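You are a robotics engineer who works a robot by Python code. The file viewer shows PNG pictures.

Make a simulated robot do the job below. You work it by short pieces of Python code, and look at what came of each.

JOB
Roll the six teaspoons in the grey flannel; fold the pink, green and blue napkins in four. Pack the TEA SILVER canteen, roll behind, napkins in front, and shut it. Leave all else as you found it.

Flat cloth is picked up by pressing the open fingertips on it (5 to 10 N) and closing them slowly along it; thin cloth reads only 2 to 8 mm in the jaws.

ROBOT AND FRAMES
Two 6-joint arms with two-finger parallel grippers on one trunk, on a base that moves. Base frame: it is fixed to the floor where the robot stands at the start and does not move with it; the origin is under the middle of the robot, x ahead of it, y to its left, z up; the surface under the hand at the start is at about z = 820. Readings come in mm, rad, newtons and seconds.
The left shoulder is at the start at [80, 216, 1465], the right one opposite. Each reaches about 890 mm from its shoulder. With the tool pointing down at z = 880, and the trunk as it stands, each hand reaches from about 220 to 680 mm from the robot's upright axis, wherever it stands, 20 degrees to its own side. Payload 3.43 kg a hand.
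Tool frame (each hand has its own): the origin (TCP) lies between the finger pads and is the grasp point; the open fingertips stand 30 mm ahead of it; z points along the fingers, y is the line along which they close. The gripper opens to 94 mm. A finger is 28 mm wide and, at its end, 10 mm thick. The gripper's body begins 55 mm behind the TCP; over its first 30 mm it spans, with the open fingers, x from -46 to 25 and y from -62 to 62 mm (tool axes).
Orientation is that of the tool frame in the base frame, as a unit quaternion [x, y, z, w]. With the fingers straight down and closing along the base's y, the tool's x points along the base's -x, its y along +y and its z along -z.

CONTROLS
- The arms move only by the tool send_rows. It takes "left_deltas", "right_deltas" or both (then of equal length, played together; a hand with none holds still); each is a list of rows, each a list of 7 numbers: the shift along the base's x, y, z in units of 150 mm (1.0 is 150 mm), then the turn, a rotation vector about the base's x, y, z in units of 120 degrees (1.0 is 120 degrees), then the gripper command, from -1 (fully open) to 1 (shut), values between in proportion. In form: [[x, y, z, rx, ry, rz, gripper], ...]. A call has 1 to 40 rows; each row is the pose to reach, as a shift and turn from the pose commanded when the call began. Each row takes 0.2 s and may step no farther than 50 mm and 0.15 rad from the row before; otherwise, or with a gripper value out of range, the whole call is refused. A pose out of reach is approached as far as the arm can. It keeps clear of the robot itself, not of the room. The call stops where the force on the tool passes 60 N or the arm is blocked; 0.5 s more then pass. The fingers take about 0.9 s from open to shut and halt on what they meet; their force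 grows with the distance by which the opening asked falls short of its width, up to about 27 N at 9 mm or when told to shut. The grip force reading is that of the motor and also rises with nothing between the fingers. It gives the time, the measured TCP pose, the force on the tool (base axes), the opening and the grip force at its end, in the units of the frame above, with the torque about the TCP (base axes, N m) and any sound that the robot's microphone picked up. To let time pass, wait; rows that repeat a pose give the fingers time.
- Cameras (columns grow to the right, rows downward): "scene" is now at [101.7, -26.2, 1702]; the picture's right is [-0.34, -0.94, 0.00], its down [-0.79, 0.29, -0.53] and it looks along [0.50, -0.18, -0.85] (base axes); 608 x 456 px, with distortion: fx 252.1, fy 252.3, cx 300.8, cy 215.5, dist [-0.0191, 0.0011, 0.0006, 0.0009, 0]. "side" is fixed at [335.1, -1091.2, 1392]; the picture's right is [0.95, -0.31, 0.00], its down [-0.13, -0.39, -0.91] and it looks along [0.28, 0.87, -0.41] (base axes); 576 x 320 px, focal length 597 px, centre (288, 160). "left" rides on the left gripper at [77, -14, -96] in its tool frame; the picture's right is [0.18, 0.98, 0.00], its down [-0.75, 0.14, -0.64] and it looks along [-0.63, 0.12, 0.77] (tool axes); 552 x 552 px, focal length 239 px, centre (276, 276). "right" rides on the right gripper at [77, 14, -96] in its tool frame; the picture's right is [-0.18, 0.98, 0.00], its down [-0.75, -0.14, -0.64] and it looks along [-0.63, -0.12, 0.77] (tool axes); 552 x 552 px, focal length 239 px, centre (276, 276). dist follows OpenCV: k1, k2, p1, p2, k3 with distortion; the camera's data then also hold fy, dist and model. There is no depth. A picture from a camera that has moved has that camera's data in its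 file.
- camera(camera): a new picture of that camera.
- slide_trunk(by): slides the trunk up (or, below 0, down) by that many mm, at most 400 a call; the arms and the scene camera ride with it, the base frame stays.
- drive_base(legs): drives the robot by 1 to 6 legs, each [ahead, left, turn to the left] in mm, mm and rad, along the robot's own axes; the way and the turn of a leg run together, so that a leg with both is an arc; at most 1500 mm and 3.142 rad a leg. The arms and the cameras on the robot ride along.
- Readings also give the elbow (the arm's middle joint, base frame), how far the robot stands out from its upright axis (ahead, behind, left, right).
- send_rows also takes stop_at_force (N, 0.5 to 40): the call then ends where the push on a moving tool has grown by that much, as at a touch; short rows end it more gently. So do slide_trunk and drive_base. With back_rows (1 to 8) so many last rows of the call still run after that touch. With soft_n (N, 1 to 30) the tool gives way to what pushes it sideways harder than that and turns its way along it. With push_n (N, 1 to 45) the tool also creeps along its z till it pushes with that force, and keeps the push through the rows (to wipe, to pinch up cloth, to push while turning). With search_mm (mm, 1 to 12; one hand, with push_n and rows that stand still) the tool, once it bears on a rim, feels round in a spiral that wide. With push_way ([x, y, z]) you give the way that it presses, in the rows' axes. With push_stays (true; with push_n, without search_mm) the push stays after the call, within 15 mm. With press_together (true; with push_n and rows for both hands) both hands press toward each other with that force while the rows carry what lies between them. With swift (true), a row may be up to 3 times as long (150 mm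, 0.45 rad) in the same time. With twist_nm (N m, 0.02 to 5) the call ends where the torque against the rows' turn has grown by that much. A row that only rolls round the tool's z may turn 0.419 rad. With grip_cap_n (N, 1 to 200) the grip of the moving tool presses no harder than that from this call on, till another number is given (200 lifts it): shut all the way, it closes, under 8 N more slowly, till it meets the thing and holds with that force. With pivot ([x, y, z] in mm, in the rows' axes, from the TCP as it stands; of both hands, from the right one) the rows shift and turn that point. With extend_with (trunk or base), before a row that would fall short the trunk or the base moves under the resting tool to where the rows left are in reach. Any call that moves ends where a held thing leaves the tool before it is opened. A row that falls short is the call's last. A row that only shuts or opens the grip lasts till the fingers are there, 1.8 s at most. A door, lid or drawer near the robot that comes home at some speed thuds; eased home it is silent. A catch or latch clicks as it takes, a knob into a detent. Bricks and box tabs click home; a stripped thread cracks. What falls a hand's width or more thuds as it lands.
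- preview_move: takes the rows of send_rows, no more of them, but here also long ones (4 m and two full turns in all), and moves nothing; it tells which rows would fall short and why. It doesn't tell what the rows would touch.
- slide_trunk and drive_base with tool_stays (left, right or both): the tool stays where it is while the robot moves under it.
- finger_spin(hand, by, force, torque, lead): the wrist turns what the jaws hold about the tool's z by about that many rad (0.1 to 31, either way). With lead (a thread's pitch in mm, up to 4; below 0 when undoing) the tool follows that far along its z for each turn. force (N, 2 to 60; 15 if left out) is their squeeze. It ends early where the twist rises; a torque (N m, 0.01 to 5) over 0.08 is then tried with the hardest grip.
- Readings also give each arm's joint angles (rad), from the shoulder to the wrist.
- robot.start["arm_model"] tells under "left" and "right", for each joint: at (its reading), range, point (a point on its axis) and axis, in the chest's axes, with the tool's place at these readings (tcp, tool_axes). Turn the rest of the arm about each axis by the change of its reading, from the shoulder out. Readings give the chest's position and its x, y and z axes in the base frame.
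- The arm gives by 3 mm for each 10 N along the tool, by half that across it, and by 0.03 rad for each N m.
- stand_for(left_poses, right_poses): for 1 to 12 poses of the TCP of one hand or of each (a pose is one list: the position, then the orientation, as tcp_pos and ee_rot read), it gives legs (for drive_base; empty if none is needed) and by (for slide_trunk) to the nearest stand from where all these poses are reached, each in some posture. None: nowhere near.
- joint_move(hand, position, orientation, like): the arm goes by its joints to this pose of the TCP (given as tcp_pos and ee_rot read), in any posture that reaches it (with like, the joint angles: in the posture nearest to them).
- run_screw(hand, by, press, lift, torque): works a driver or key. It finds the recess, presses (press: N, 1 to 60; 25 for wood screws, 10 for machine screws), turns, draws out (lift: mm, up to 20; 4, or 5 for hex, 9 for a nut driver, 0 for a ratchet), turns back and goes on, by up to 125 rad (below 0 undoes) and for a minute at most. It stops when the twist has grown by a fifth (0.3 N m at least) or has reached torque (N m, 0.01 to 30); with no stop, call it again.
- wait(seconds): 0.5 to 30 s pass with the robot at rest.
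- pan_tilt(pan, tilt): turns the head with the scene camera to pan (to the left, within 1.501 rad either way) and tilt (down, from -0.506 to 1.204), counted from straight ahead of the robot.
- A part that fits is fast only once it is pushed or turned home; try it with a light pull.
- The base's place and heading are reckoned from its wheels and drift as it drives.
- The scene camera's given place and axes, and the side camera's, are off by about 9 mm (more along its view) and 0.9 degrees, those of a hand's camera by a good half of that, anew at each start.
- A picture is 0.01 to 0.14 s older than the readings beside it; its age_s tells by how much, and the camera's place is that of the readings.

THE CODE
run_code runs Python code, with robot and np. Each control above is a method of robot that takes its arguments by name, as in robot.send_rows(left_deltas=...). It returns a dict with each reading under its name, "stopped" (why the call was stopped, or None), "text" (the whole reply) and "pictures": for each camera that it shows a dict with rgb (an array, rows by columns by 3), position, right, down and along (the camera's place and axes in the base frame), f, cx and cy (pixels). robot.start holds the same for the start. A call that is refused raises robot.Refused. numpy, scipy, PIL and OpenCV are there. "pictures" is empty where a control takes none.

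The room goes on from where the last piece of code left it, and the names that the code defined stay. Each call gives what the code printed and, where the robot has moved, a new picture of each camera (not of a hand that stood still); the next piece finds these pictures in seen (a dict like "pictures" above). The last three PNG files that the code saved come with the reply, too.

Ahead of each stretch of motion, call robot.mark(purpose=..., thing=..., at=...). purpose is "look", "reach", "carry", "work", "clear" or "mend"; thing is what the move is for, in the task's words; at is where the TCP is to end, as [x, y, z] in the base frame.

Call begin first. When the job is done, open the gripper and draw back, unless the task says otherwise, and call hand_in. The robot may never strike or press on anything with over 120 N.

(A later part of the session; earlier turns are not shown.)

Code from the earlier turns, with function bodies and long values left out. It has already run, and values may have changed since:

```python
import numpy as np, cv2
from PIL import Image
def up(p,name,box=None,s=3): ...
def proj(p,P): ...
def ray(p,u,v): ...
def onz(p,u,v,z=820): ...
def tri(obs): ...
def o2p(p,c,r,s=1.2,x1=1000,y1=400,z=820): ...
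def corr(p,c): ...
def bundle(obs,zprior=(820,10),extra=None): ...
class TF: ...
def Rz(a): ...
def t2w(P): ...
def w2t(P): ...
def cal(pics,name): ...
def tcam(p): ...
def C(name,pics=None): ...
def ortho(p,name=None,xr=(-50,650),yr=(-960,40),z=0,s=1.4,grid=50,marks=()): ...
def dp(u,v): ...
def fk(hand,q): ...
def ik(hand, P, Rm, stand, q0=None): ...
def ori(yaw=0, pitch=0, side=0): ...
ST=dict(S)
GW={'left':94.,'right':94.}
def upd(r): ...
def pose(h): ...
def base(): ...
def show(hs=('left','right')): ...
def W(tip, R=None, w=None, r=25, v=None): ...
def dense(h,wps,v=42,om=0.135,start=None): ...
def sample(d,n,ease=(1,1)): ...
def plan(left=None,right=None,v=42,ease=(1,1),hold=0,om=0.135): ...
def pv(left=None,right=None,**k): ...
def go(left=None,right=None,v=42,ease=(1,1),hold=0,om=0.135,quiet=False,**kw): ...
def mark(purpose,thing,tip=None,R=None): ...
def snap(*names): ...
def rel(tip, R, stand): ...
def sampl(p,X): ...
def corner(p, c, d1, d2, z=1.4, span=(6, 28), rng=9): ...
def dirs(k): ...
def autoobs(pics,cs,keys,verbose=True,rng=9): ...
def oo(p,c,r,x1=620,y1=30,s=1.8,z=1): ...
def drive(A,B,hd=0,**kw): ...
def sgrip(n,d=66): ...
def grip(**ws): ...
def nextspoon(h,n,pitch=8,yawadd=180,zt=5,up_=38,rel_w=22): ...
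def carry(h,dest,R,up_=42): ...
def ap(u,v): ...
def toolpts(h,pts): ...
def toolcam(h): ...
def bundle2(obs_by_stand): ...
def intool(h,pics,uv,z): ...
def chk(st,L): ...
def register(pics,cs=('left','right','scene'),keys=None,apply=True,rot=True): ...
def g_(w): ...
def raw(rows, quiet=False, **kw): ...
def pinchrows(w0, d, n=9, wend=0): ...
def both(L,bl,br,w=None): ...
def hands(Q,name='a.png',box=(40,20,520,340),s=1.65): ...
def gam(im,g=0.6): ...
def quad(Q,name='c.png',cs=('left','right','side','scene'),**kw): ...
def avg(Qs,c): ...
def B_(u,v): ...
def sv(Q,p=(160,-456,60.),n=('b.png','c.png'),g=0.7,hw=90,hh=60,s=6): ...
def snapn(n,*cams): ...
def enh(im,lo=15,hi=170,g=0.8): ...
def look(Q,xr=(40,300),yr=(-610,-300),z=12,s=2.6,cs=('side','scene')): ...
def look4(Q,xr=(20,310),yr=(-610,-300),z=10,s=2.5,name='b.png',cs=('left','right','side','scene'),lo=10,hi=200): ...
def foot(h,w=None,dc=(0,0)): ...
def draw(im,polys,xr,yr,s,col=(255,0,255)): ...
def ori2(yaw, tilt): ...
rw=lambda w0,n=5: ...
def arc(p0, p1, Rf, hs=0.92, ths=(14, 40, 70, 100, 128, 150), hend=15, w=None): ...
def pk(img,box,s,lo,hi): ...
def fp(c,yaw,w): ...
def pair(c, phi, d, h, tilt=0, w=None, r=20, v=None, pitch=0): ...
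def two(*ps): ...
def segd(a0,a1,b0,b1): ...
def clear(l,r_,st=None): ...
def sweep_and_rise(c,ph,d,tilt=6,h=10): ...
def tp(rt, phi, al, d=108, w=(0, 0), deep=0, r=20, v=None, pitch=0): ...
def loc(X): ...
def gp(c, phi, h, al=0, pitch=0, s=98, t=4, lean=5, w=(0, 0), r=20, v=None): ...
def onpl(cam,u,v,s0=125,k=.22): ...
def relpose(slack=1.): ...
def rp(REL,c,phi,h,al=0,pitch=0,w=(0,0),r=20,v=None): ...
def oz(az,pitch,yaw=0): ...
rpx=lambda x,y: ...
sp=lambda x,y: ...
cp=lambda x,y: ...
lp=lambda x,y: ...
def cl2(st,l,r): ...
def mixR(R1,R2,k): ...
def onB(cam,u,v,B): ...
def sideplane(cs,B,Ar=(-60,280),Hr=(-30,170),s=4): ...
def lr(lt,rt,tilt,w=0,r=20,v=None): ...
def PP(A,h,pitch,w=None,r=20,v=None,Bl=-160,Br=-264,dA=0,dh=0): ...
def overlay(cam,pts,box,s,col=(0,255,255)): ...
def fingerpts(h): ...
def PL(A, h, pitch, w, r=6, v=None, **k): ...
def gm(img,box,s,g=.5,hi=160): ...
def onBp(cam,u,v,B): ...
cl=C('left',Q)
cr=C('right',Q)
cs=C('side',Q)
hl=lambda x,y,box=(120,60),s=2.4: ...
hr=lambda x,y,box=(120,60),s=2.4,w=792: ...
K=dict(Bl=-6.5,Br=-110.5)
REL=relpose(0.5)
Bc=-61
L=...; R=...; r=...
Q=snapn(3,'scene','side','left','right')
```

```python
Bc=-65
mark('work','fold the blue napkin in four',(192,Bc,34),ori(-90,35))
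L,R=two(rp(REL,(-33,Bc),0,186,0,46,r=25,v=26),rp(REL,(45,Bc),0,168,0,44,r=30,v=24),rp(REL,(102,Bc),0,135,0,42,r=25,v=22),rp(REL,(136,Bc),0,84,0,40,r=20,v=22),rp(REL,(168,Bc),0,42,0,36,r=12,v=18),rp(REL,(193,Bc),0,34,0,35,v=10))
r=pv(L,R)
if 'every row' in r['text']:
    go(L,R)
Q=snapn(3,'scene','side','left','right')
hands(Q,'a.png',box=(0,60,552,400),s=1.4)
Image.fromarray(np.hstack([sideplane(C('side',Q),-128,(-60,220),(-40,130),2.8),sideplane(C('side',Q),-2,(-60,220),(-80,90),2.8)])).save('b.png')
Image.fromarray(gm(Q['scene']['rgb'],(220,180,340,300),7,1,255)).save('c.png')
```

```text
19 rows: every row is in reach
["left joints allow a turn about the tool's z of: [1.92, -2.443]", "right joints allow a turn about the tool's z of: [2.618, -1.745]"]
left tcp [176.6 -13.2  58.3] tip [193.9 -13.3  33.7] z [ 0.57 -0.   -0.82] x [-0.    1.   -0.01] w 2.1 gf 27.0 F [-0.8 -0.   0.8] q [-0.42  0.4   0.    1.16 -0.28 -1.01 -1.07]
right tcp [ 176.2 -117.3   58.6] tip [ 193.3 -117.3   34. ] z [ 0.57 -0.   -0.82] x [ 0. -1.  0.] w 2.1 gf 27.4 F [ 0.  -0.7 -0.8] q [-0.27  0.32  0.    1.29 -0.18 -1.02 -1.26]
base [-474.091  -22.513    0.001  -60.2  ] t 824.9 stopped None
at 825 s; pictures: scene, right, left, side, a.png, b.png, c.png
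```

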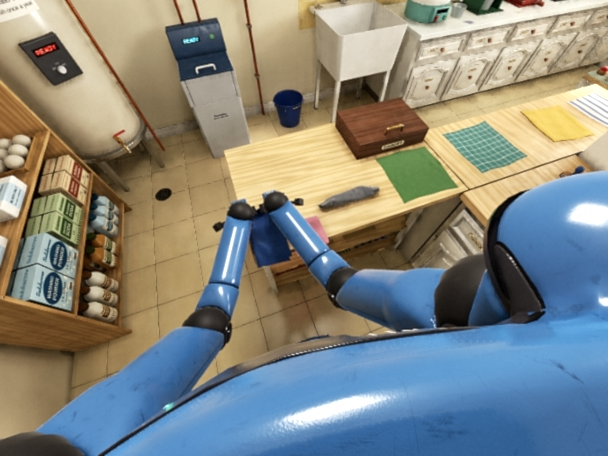

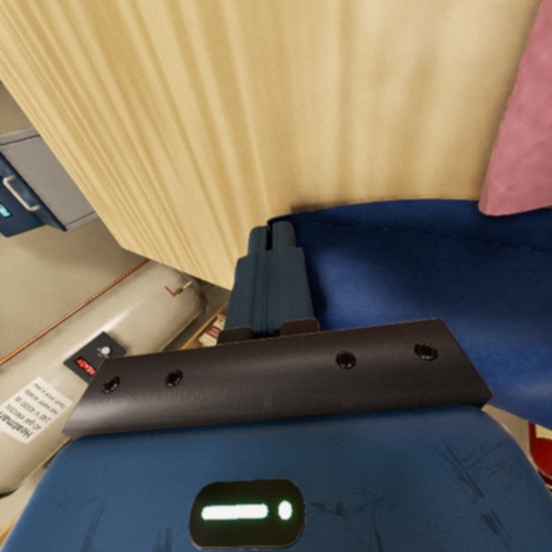

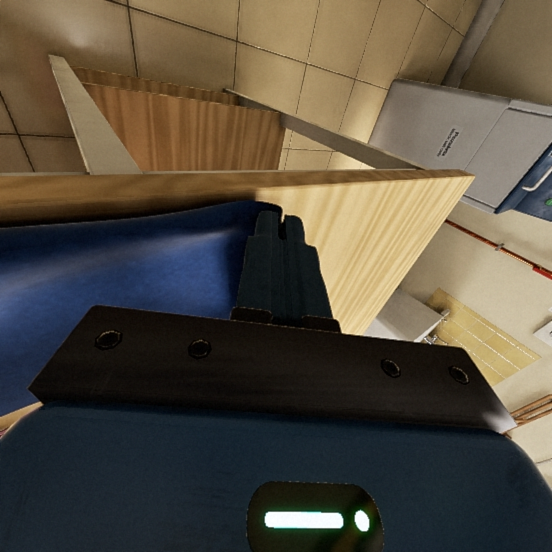

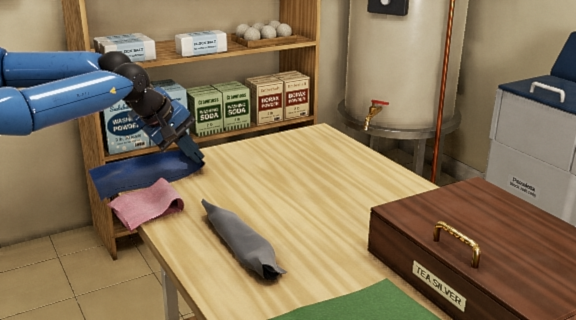

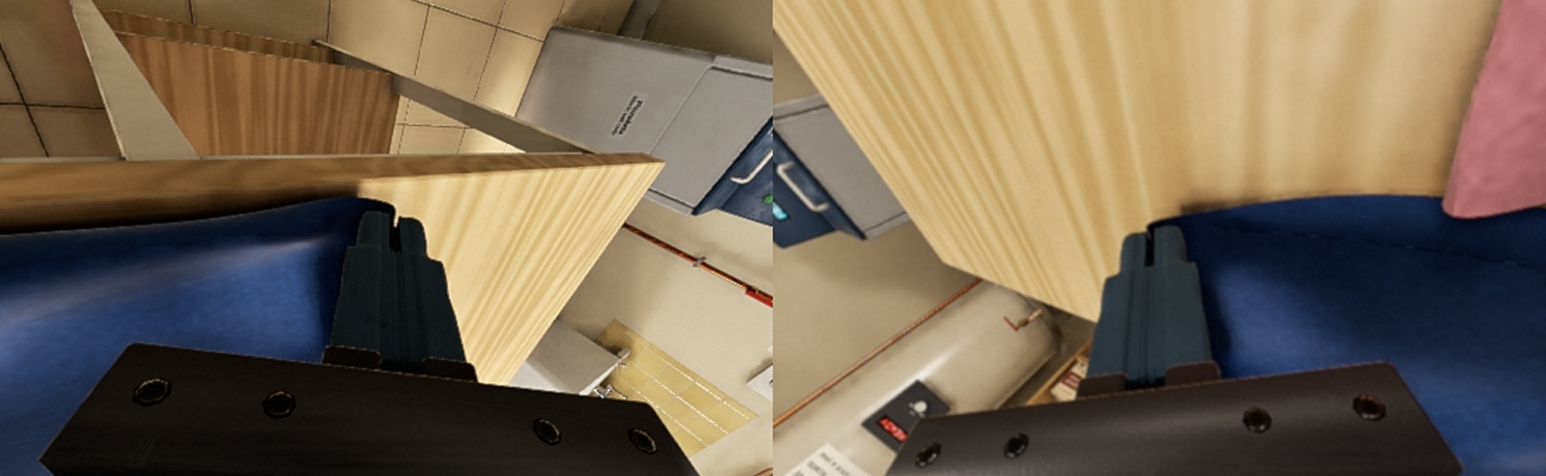

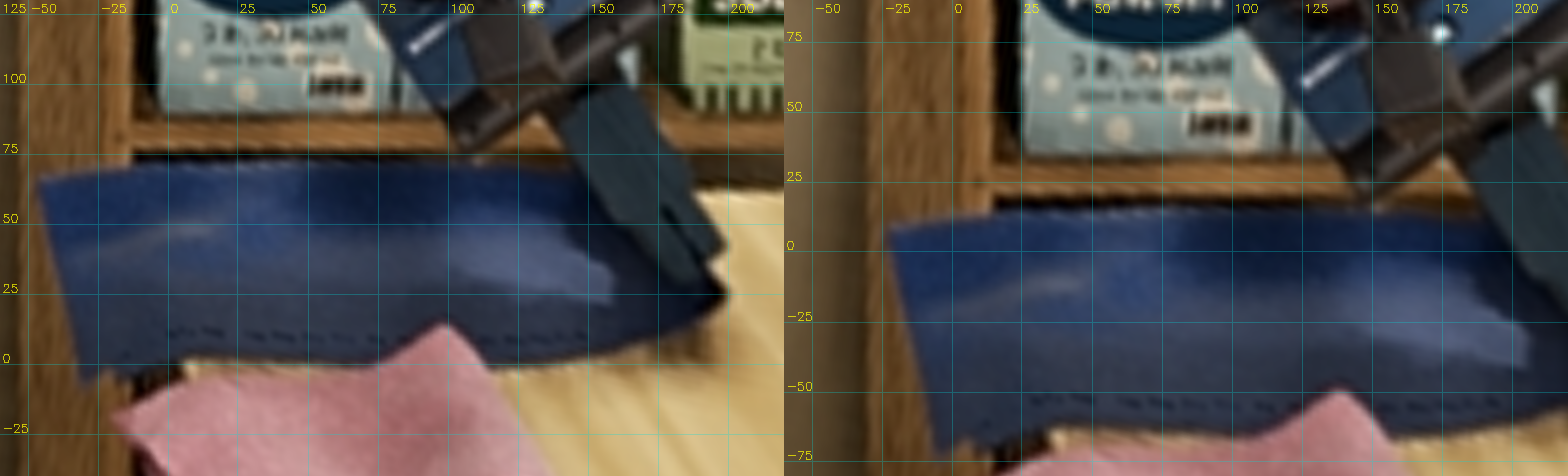

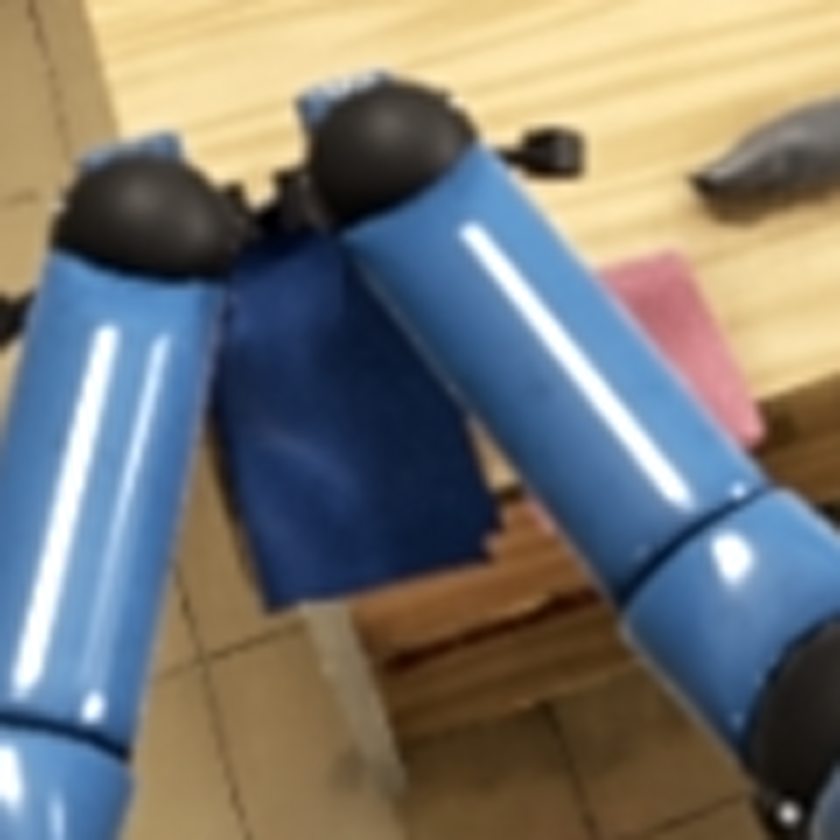

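```python
mark('work','fold the blue napkin in four',(0,Bc,26),ori(-90,55))
L,R=two(rp(REL,(160,Bc),0,68,0,42,r=20,v=20),rp(REL,(120,Bc),0,100,0,52,r=25,v=22),rp(REL,(72,Bc),0,95,0,62,r=25,v=22),rp(REL,(30,Bc),0,66,0,66,r=20,v=20),rp(REL,(1,Bc),0,30,0,58,v=14))
r=pv(L,R)
if 'every row' in r['text']:
    go(L,R)
Q=snapn(4,'scene','side','left','right')
Image.fromarray(np.hstack([gm(Q['left']['rgb'],(130,100,400,340),2.9,.6,230),gm(Q['right']['rgb'],(160,100,430,340),2.9,.6,230)])).save('a.png')
Image.fromarray(np.hstack([sideplane(C('side',Q),-128,(-70,150),(-40,110),3.5),sideplane(C('side',Q),-2,(-70,150),(-80,70),3.5)])).save('b.png')
Image.fromarray(gm(Q['scene']['rgb'],(220,190,340,300),7,.7,255)).save('c.png')
```

```text
15 rows: every row is in reach
["left joints allow a turn about the tool's z of: [2.618, -2.443]", "right joints allow a turn about the tool's z of: [2.618, -2.443]"]
left tcp [-24.  -12.4  45.8] tip [  1.4 -12.2  29.9] z [ 0.85  0.01 -0.53] x [-0.    1.    0.01] w 2.1 gf 27.2 F [ 0.2 -0.5  2.1] q [-0.81 -0.19  0.    1.66 -0.92 -0.89 -0.38]
right tcp [ -24.9 -116.9   45.7] tip [   0.6 -116.8   29.9] z [ 0.85  0.   -0.53] x [ 0.01 -1.    0.  ] w 2.1 gf 27.0 F [ 2.5 -1.3 -0.3] q [-0.57 -0.33  0.    1.78 -0.81 -0.68 -0.56]
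base [-473.994  -22.534    0.001  -60.2  ] t 828.9 stopped None
at 829 s; pictures: scene, right, left, side, a.png, b.png, c.png
```

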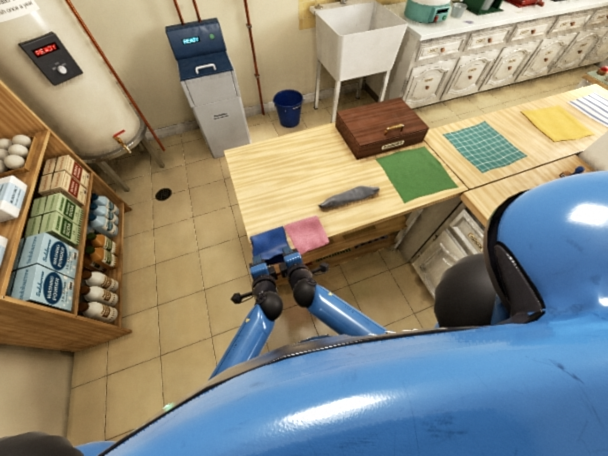

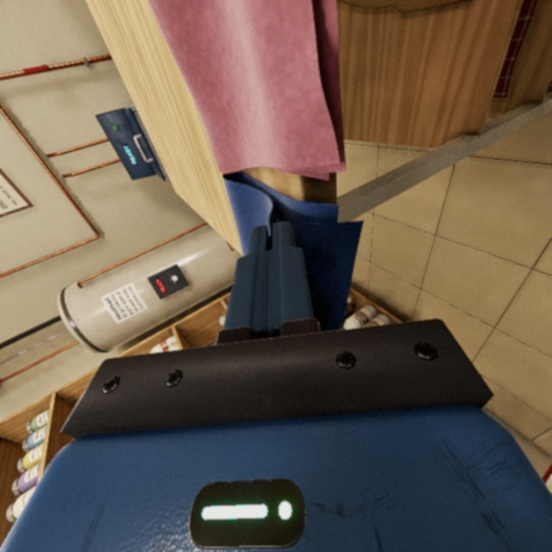

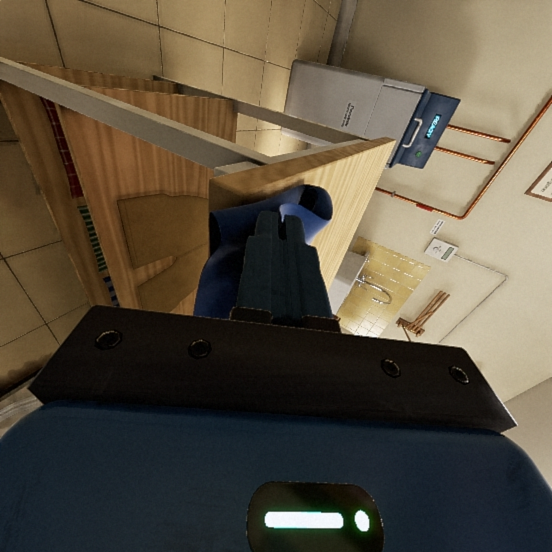

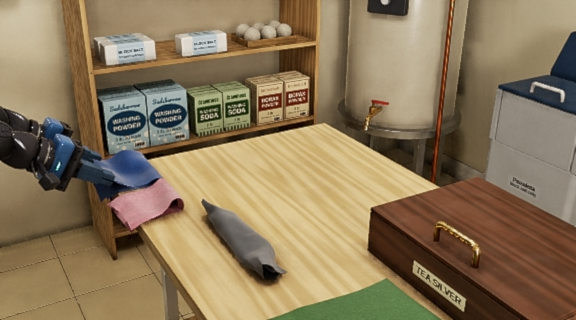

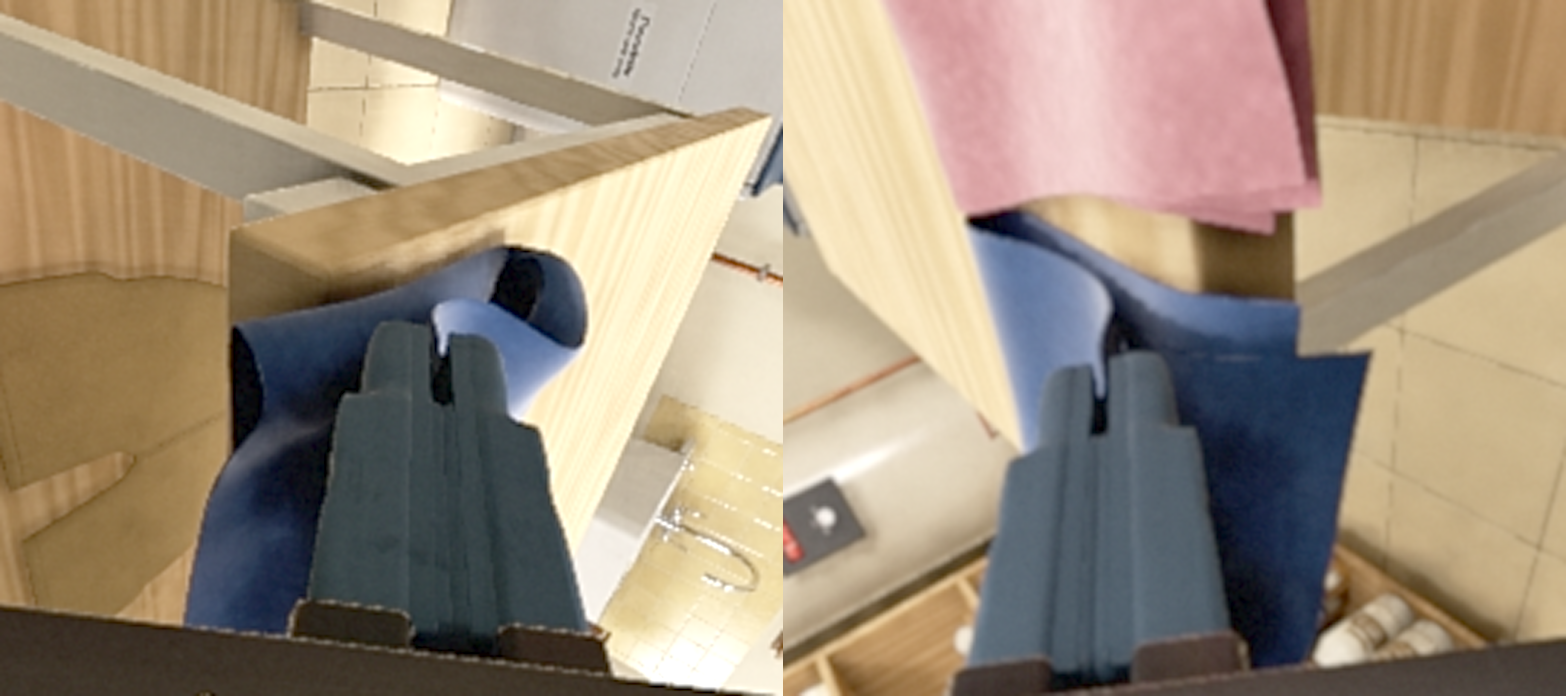

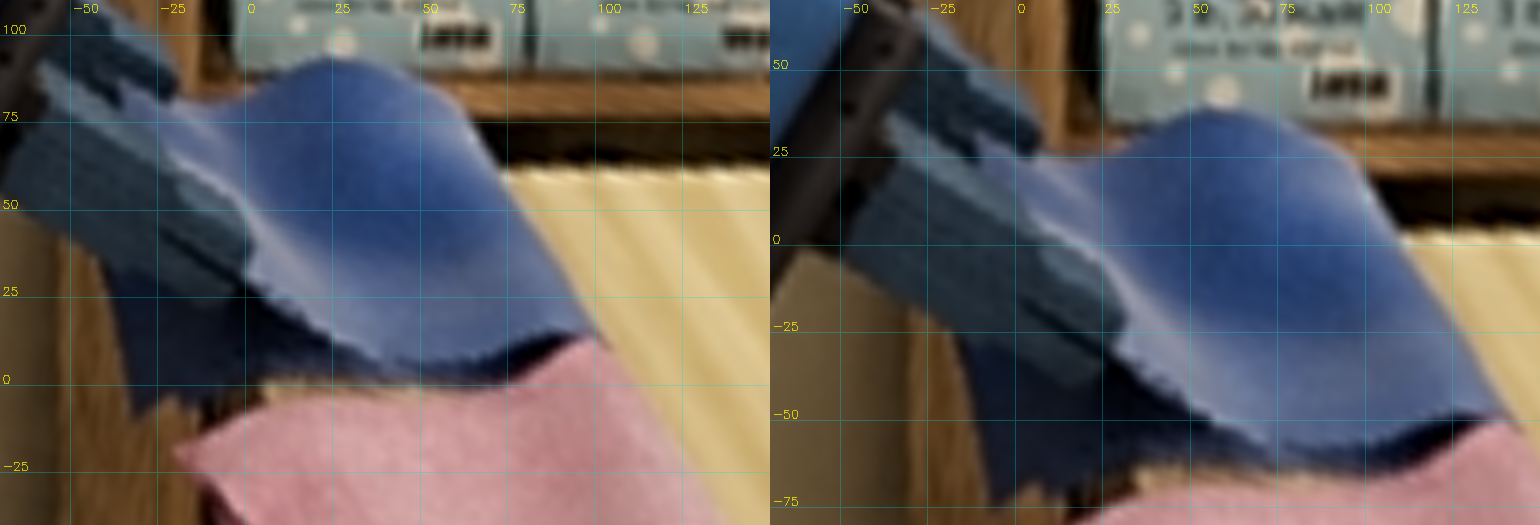

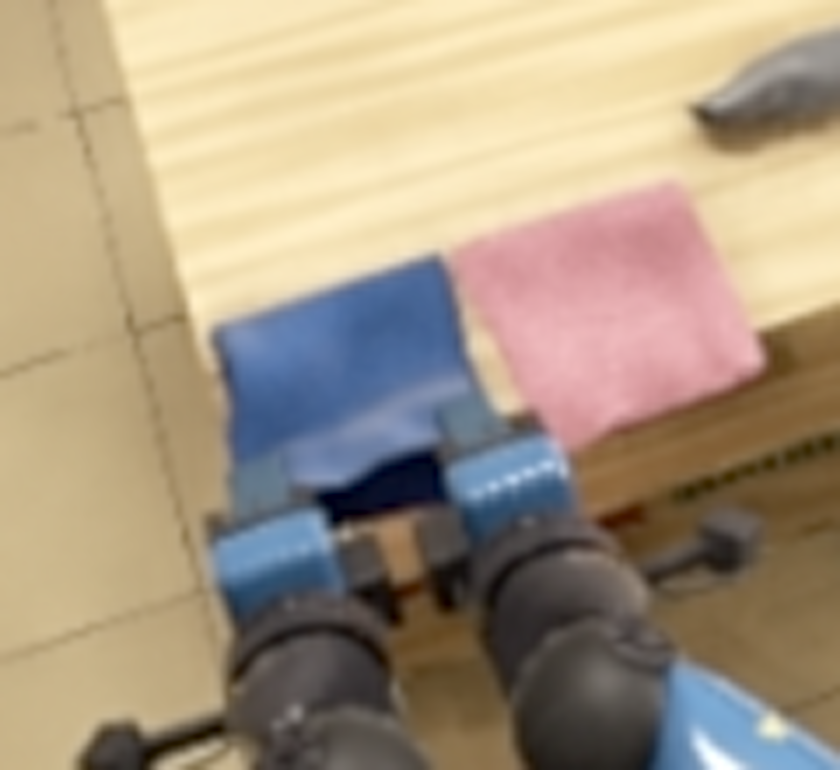

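```python
mark('clear','blue napkin',(-36,Bc,64),ori(-90,42))
L,R=two(rp(REL,(-3,Bc),0,25,0,48,r=0,v=6))
go(L,R,quiet=True)
L,R=two(rp(REL,(-3.5,Bc),0,25,0,48,w=(20,20),r=0,v=3))
go(L,R,hold=2,quiet=True)
L,R=two(rp(REL,(-18,Bc),0,39,0,46,w=(22,22),r=8,v=12),rp(REL,(-36,Bc),0,66,0,42,w=(30,30),v=25))
go(L,R)
Q=snapn(4,'scene','side','left','right')
Image.fromarray(np.hstack([gm(Q['left']['rgb'],(130,100,400,340),2.9,.6,230),gm(Q['right']['rgb'],(160,100,430,340),2.9,.6,230)])).save('a.png')
Image.fromarray(np.hstack([sideplane(C('side',Q),-128,(-70,150),(-40,110),3.5),sideplane(C('side',Q),-2,(-70,150),(-80,70),3.5)])).save('b.png')
Image.fromarray(gm(Q['scene']['rgb'],(220,190,340,300),7,.7,255)).save('c.png')
```

```text
["left joints allow a turn about the tool's z of: [2.269, -2.443]", "right joints allow a turn about the tool's z of: [2.618, -2.094]"]
['left_mean force: [-0.67, 0.09, 0.88]', 'right_mean force: [1.14, -0.85, -0.56]', "left joints allow a turn about the tool's z of: [2.269, -2.443]", "right joints allow a turn about the tool's z of: [2.443, -2.094]"]
["left joints allow a turn about the tool's z of: [2.269, -2.443]", "right joints allow a turn about the tool's z of: [2.618, -1.92]"]
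left tcp [-56.2 -13.3  88.9] tip [-36.2 -13.1  66.5] z [ 0.67  0.01 -0.75] x [-0.    1.    0.01] w 31.2 gf 0.1 F [1.1 0.8 0.4] q [-0.8  -0.2   0.    1.94 -0.53 -1.24 -0.74]
right tcp [ -56.3 -117.    87.3] tip [ -36.  -116.8   65.2] z [ 0.68  0.01 -0.74] x [ 0.01 -1.   -0.  ] w 31.2 gf 0.0 F [ 0.9 -1.4 -1.1] q [-0.56 -0.34  0.    2.05 -0.41 -1.08 -0.94]
base [-473.994  -22.534    0.001  -60.2  ] t 832.2 stopped None
at 832 s; pictures: scene, right, left, side, a.png, b.png, c.png
```

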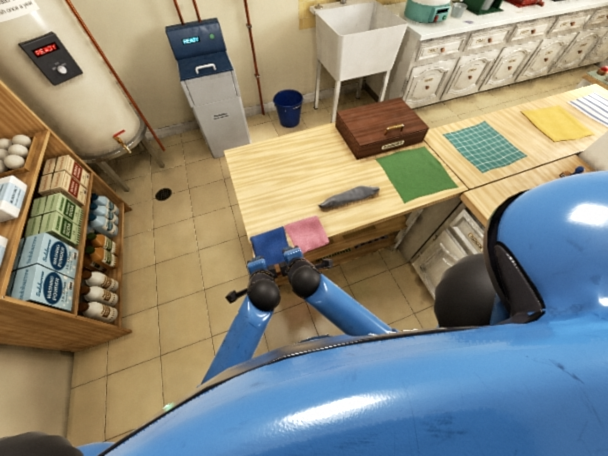

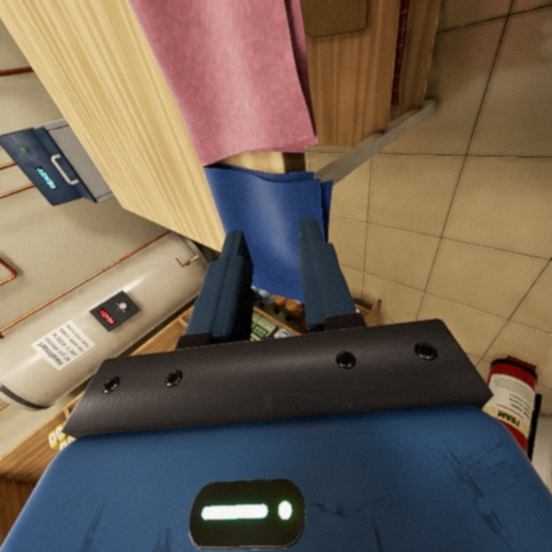

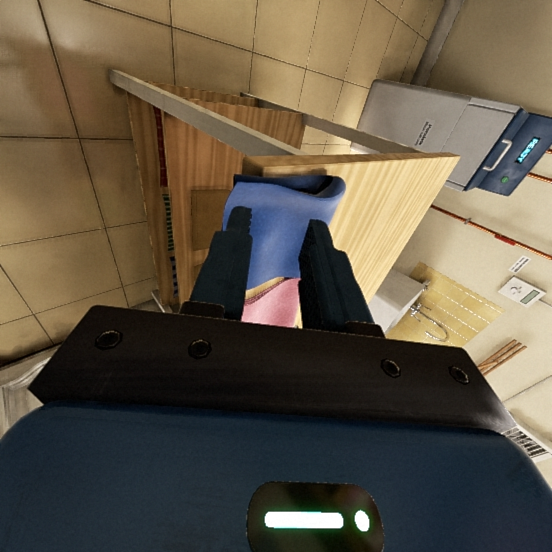

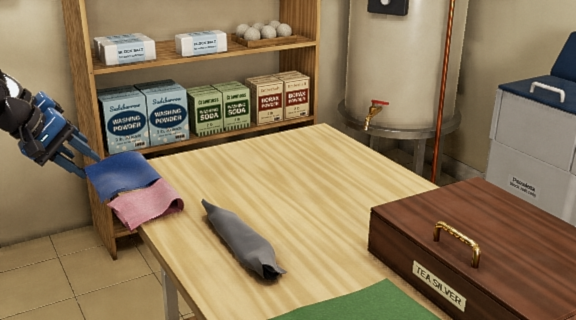

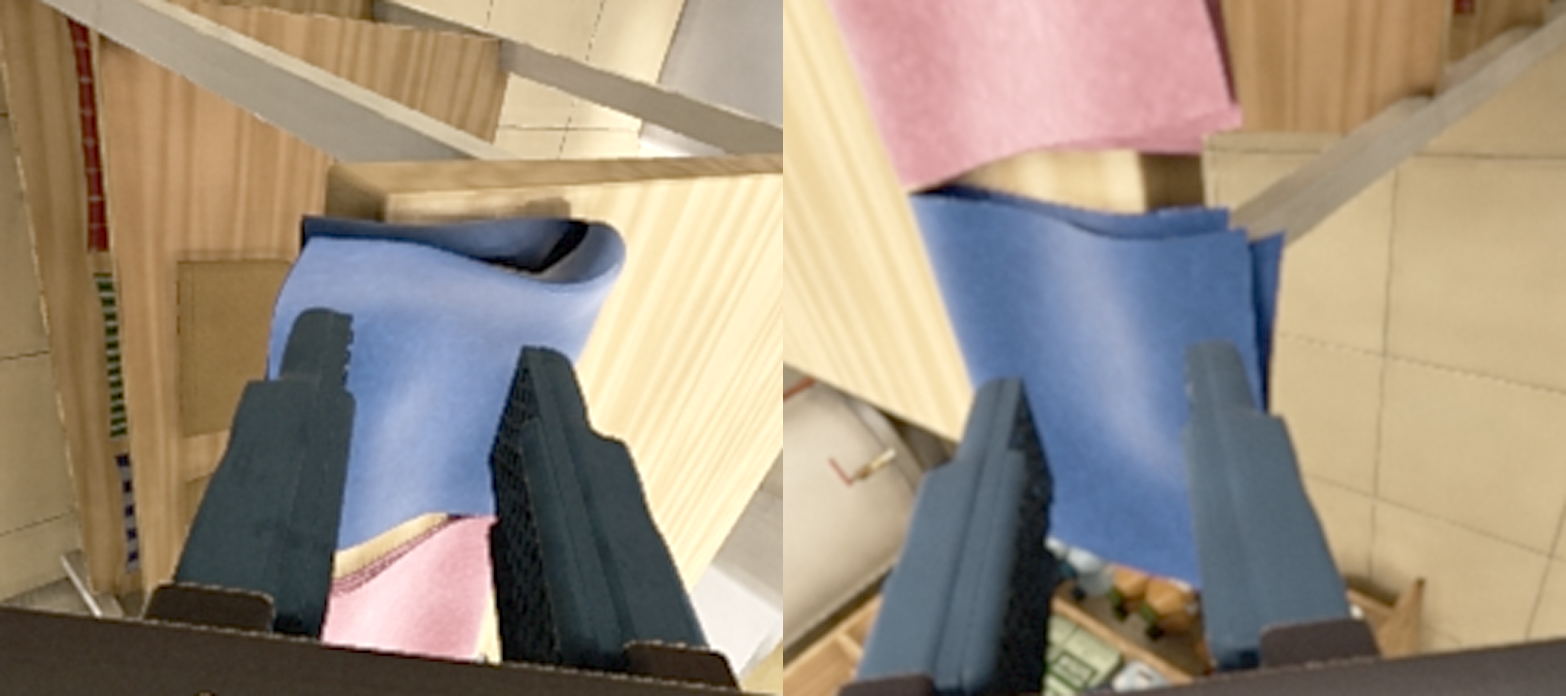

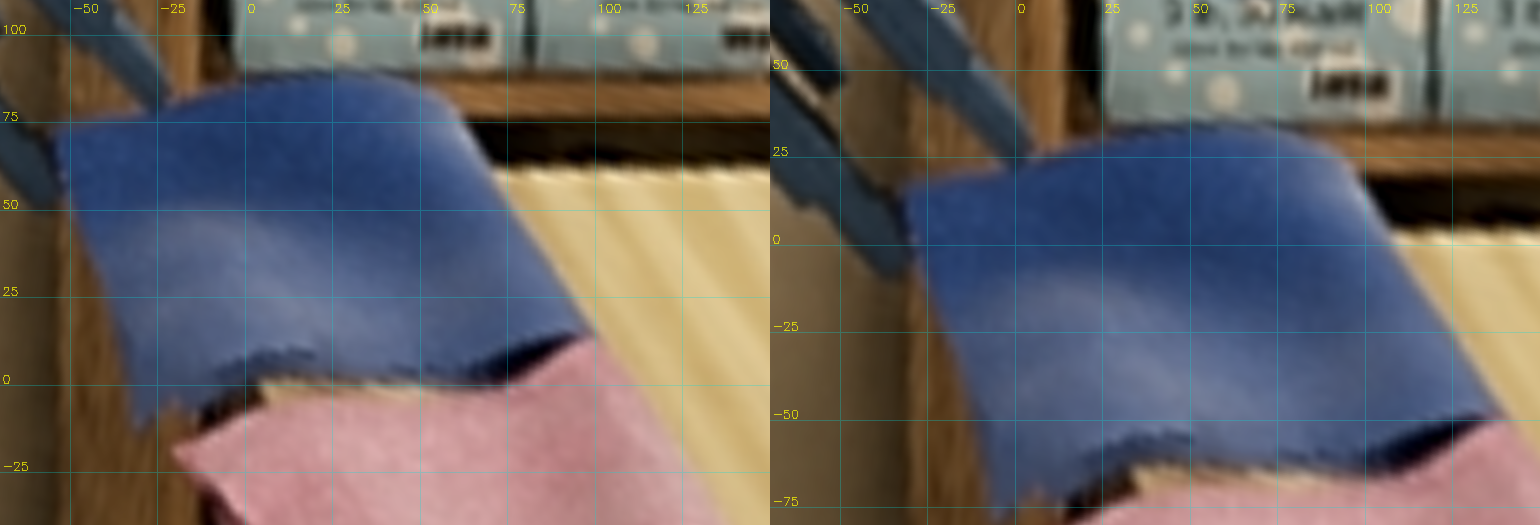

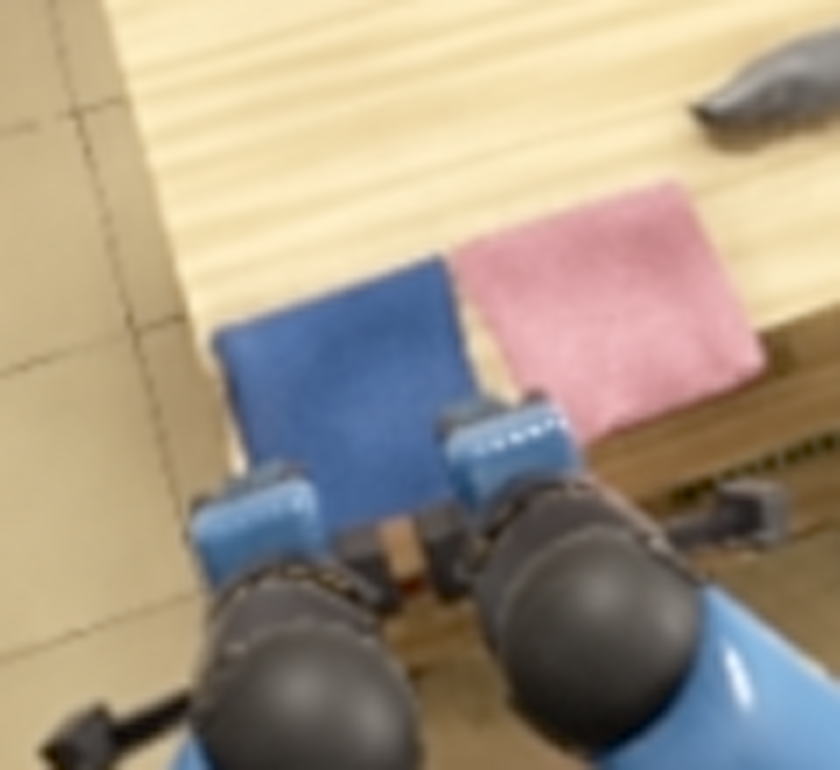

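```python
st=(-312,-585,0,30)
print(cl2(st,*pair((160,-766),2,230,0)),cl2(st,*pair((160,-766),2,230,128)))
mark('reach','green napkin',(163,-651,3),ori(-90,0))
upd(robot.slide_trunk(by=30-base()[3]))
b=base();dA,dB=st[0]-b[0],st[1]-b[1]
l,r_=pair((160-dA,-766-dB),1,230,125,w=48)
r=pv([l],[r_])
if 'every row' in r['text']:
    go([l],[r_],quiet=True)
    drive(st[0],st[1],0)
    Q=snapn(3,'scene','side','left','right')
    cl=C('left',Q);cr=C('right',Q)
    a=ortho(cl,None,(0,330),(-760,-610),2,3,25);b_=ortho(cr,None,(0,330),(-930,-780),2,3,25)
    Image.fromarray(np.hstack([a,b_])).save('a.png')
```

```text
227 L0[ 0.8  -1.27 -0.99] R0[ 1.27 -1.42 -1.74] 227 L0[ 1.35 -1.73 -0.99] R0[ 1.71 -1.83 -1.74]
7 rows: every row is in reach
["left joints allow a turn about the tool's z of: [1.92, -3.84]", "right joints allow a turn about the tool's z of: [4.712, -1.222]"]
[]
left tcp [ 163.9 -647.3  155.7] tip [ 164.1 -647.4  125.7] z [ 0.01 -0.   -1.  ] x [ 0.02  1.   -0.  ] w 47.3 gf 0.0 F [ 1.  -1.4  0.9] q [-0.62  0.35  0.    1.38 -0.   -1.72 -0.97]
right tcp [ 159.7 -877.6  155.9] tip [ 159.7 -877.5  125.9] z [ 0.  0. -1.] x [-0.02 -1.   -0.  ] w 47.8 gf 0.0 F [ 1.2 -0.4 -0.7] q [ 0.2   0.11  0.    1.7   0.   -1.82 -1.75]
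base [-306.743 -586.729   -0.004   30.4  ] t 839.3 stopped None
at 839 s; pictures: scene, right, left, side, a.png
```

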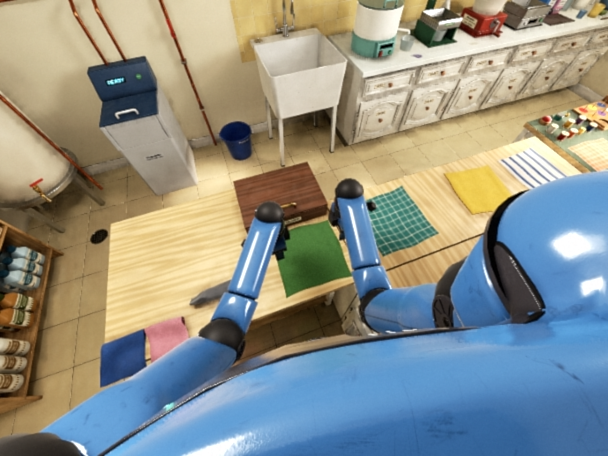

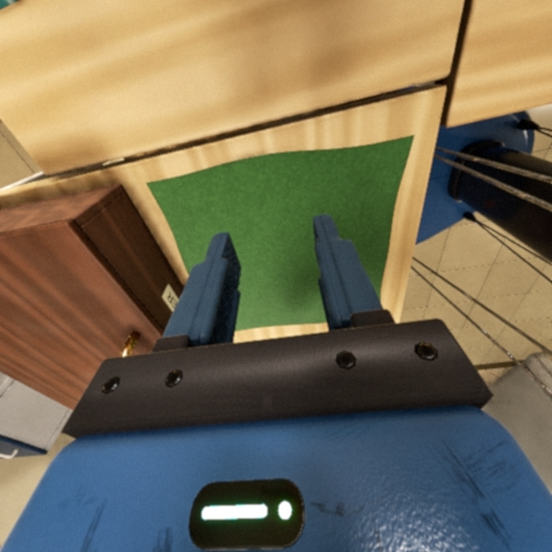

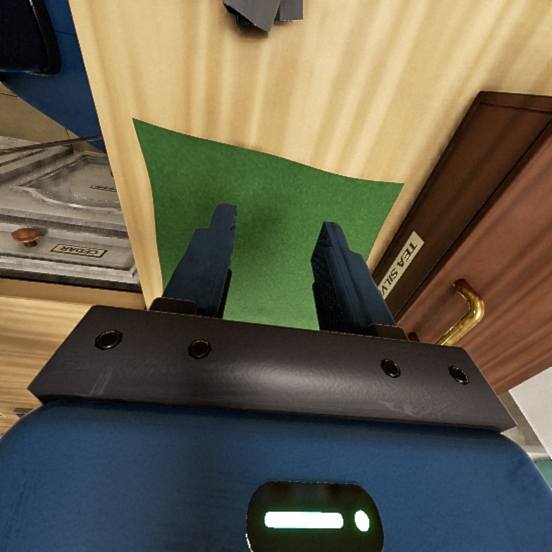

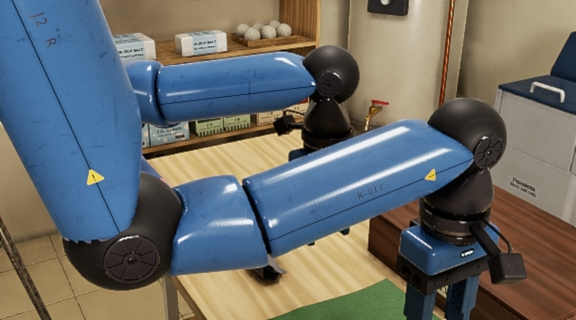

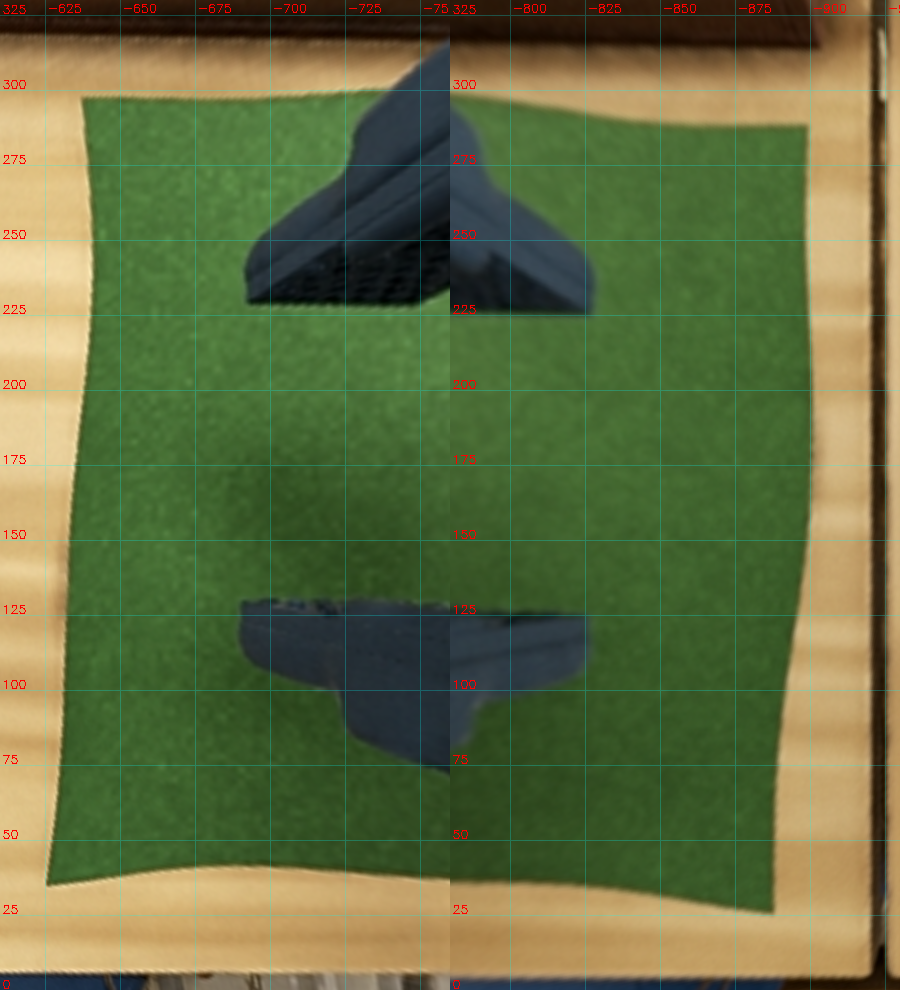

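```python
Rl,Rr=ori(-92.2),ori(87.8)
L=[W([165.7,-651,20],Rl,48,r=6),W([165.7,-651,2.8],Rl,48,v=11)];R=[W([157.6,-882.5,20],Rr,48,r=6),W([157.6,-882.5,2.8],Rr,48,v=11)]
r=pv(L,R,v=32)
if 'every row' in r['text']:
    go(L,R,v=32)
    mark('work','fold the green napkin in half',(165.7,-651,2),Rl)
    raw({'left':rw(GW['left']),'right':rw(GW['right'])},push_n=8)
    Q=snapn(3,'left','right','side','scene');hands(Q,'a.png',(90,100,470,330),2.1)
```

```text
7 rows: every row is in reach
["left joints allow a turn about the tool's z of: [1.92, -3.84]", "right joints allow a turn about the tool's z of: [4.712, -1.222]"]
left tcp [ 166.  -653.    32.3] tip [ 166.1 -652.9    2.3] z [ 0.  0. -1.] x [0.03 1.   0.  ] w 47.3 gf 0.0 F [-0.1 -0.5  0.1] q [-0.62  0.45  0.    0.83 -0.   -1.28 -0.98]
right tcp [ 157.8 -884.3   32.3] tip [ 157.8 -884.2    2.3] z [ 0.  0. -1.] x [-0.04 -1.   -0.  ] w 47.8 gf 0.0 F [0.8 0.9 2.2] q [ 0.21  0.13  0.    1.29  0.   -1.42 -1.74]
base [-306.688 -586.946   -0.004   30.4  ] t 841.0 stopped None
['left_mean force: [0.16, 0.43, 7.87]', 'right_mean force: [0.41, 0.98, 7.81]']
left tcp [ 166.  -653.4   31.7] tip [ 166.  -653.4    1.7] z [ 0. -0. -1.] x [ 0.04  1.   -0.  ] w 2.1 gf 12.3 F [1.  0.6 7. ] q [-0.62  0.46  0.    0.81 -0.   -1.27 -0.99]
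right tcp [ 157.8 -884.2   32.1] tip [ 157.8 -884.3    2.1] z [ 0. -0. -1.] x [-0.04 -1.    0.  ] w 2.3 gf 8.6 F [0.5 1.  8.5] q [ 0.21  0.14  0.    1.28 -0.   -1.42 -1.74]
base [-306.688 -586.946   -0.004   30.4  ] t 848.4 stopped None
at 848 s; pictures: scene, right, left, side, a.png
```

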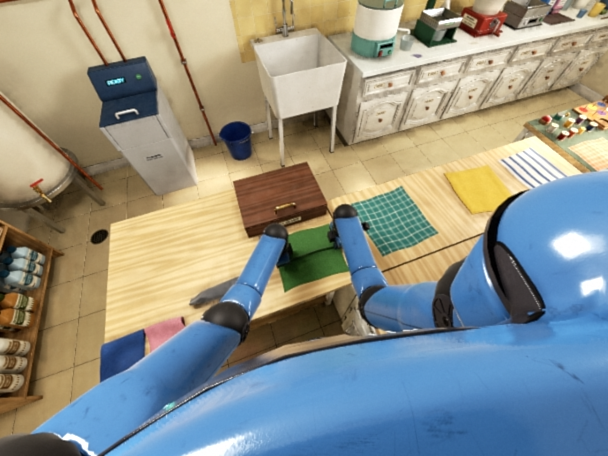

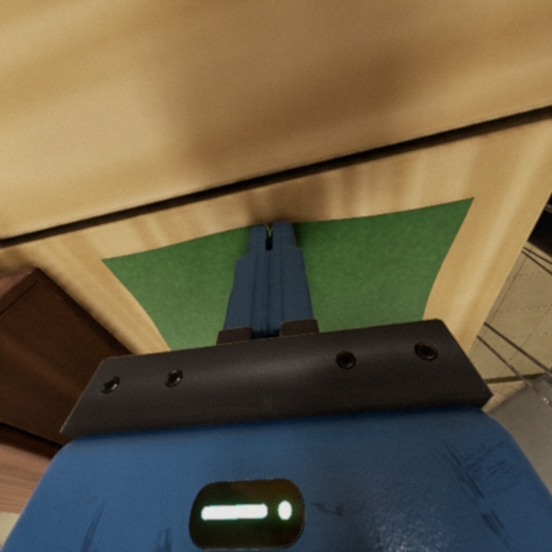

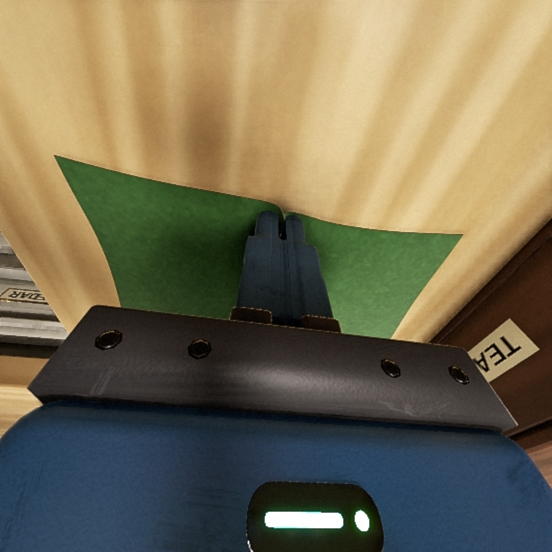

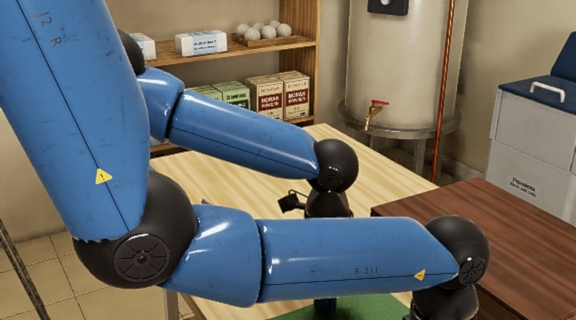

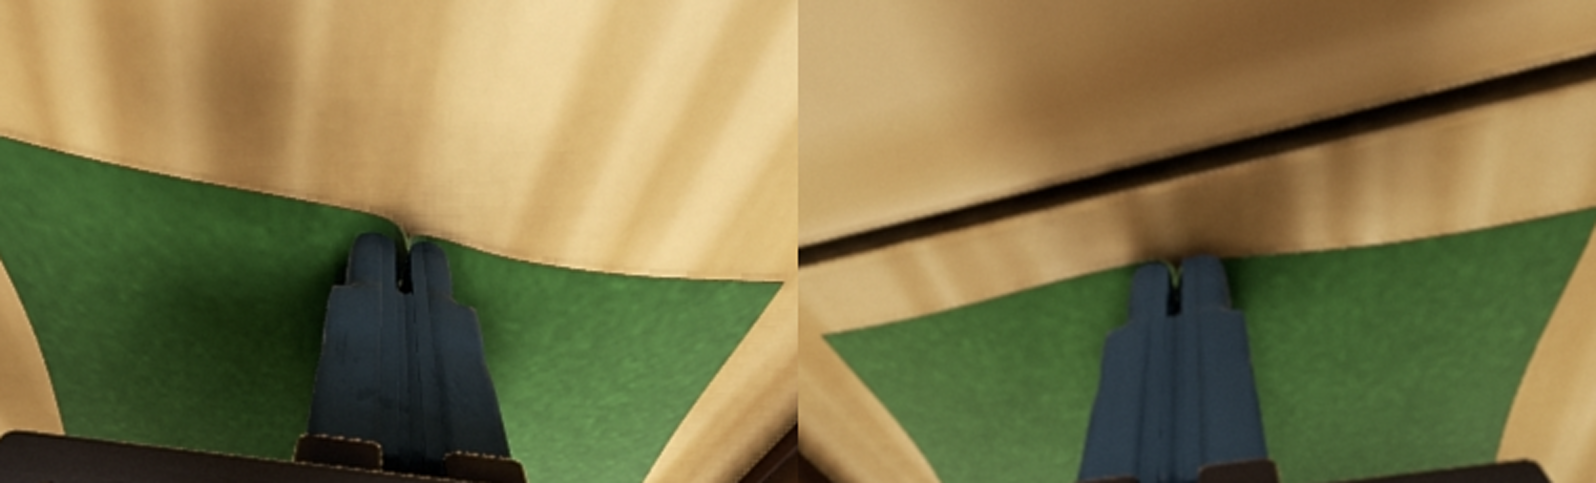

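```python
d=230;c0=np.array([106.5,-732.]);uu=np.array([0,-1.]);ph=90
L1,R1=two(pair((162,-768.8),2.1,d,70,r=15,v=24),pair((160,-768),6,d,132,pitch=2,r=20,v=24),pair((140,-758),35,d,134,pitch=3),pair((120,-745),65,d,132,pitch=3),pair(c0,90,d,126,pitch=1))
L2,R2=two(pair(c0-9*uu,ph,d,107,pitch=0,r=8),pair(c0-58*uu,ph,d,59,3),pair(c0-111*uu,ph,d,10,9))
r=pv(L1+L2,R1+R2,v=28);print([clear(a,b) for a,b in zip(L1+L2,R1+R2)])
if 'every row' in r['text']:
    mark('work','fold the green napkin in half',L2[-1]['tip'],L2[-1]['R'])
    go(L1,R1,v=28,om=0.11)
    Q=snapn(2,'left','right','side','scene');hands(Q,'a.png',(90,60,470,330),2.1)
```

```text
24 rows: every row is in reach
[(227, (0, array([ 1.17, -1.54, -0.98])), (0, array([ 1.54, -1.65, -1.74]))), (229, (0, array([ 1.39, -1.72, -1.05])), (0, array([ 1.78, -1.82, -1.68]))), (230, (0, array([ 1.25, -1.66, -1.58])), (0, array([ 2.03, -1.82, -1.13]))), (202, (0, array([ 1.05, -1.58, -2.07])), (0, array([ 2.17, -1.78, -0.4 ]))), (148, (0, array([ 0.84, -1.5 , -2.46])), (0, array([ 2.16, -1.79,  0.32]))), (148, (0, array([ 0.76, -1.45, -2.48])), (0, array([ 2.09, -1.76,  0.35]))), (138, (0, array([ 0.8 , -1.35, -2.58])), (0, array([ 1.88, -1.65,  0.57]))), (130, (0, array([ 0.78, -1.21, -2.75])), (0, array([ 1.58, -1.58,  0.79])))]
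["left joints allow a turn about the tool's z of: [0.524, -5.411]", "right joints allow a turn about the tool's z of: [2.618, -3.316]"]
left tcp [ 220.5 -731.8  153. ] tip [ 221.  -731.8  123. ] z [ 0.02  0.   -1.  ] x [ 1.   -0.    0.02] w 2.3 gf 12.8 F [-1.5 -0.4  0.8] q [-0.68  0.69  0.    0.81 -0.01 -1.48 -2.46]
right tcp [  -9.2 -732.4  152.9] tip [  -8.6 -732.2  122.9] z [ 0.02  0.01 -1.  ] x [-1.    0.   -0.02] w 2.3 gf 8.2 F [ 3.  -0.3 -0.1] q [-0.32 -0.36  0.    2.15 -0.   -1.78  0.32]
base [-306.688 -586.946   -0.004   30.4  ] t 853.2 stopped None
at 854 s; pictures: scene, right, left, side, a.png
```

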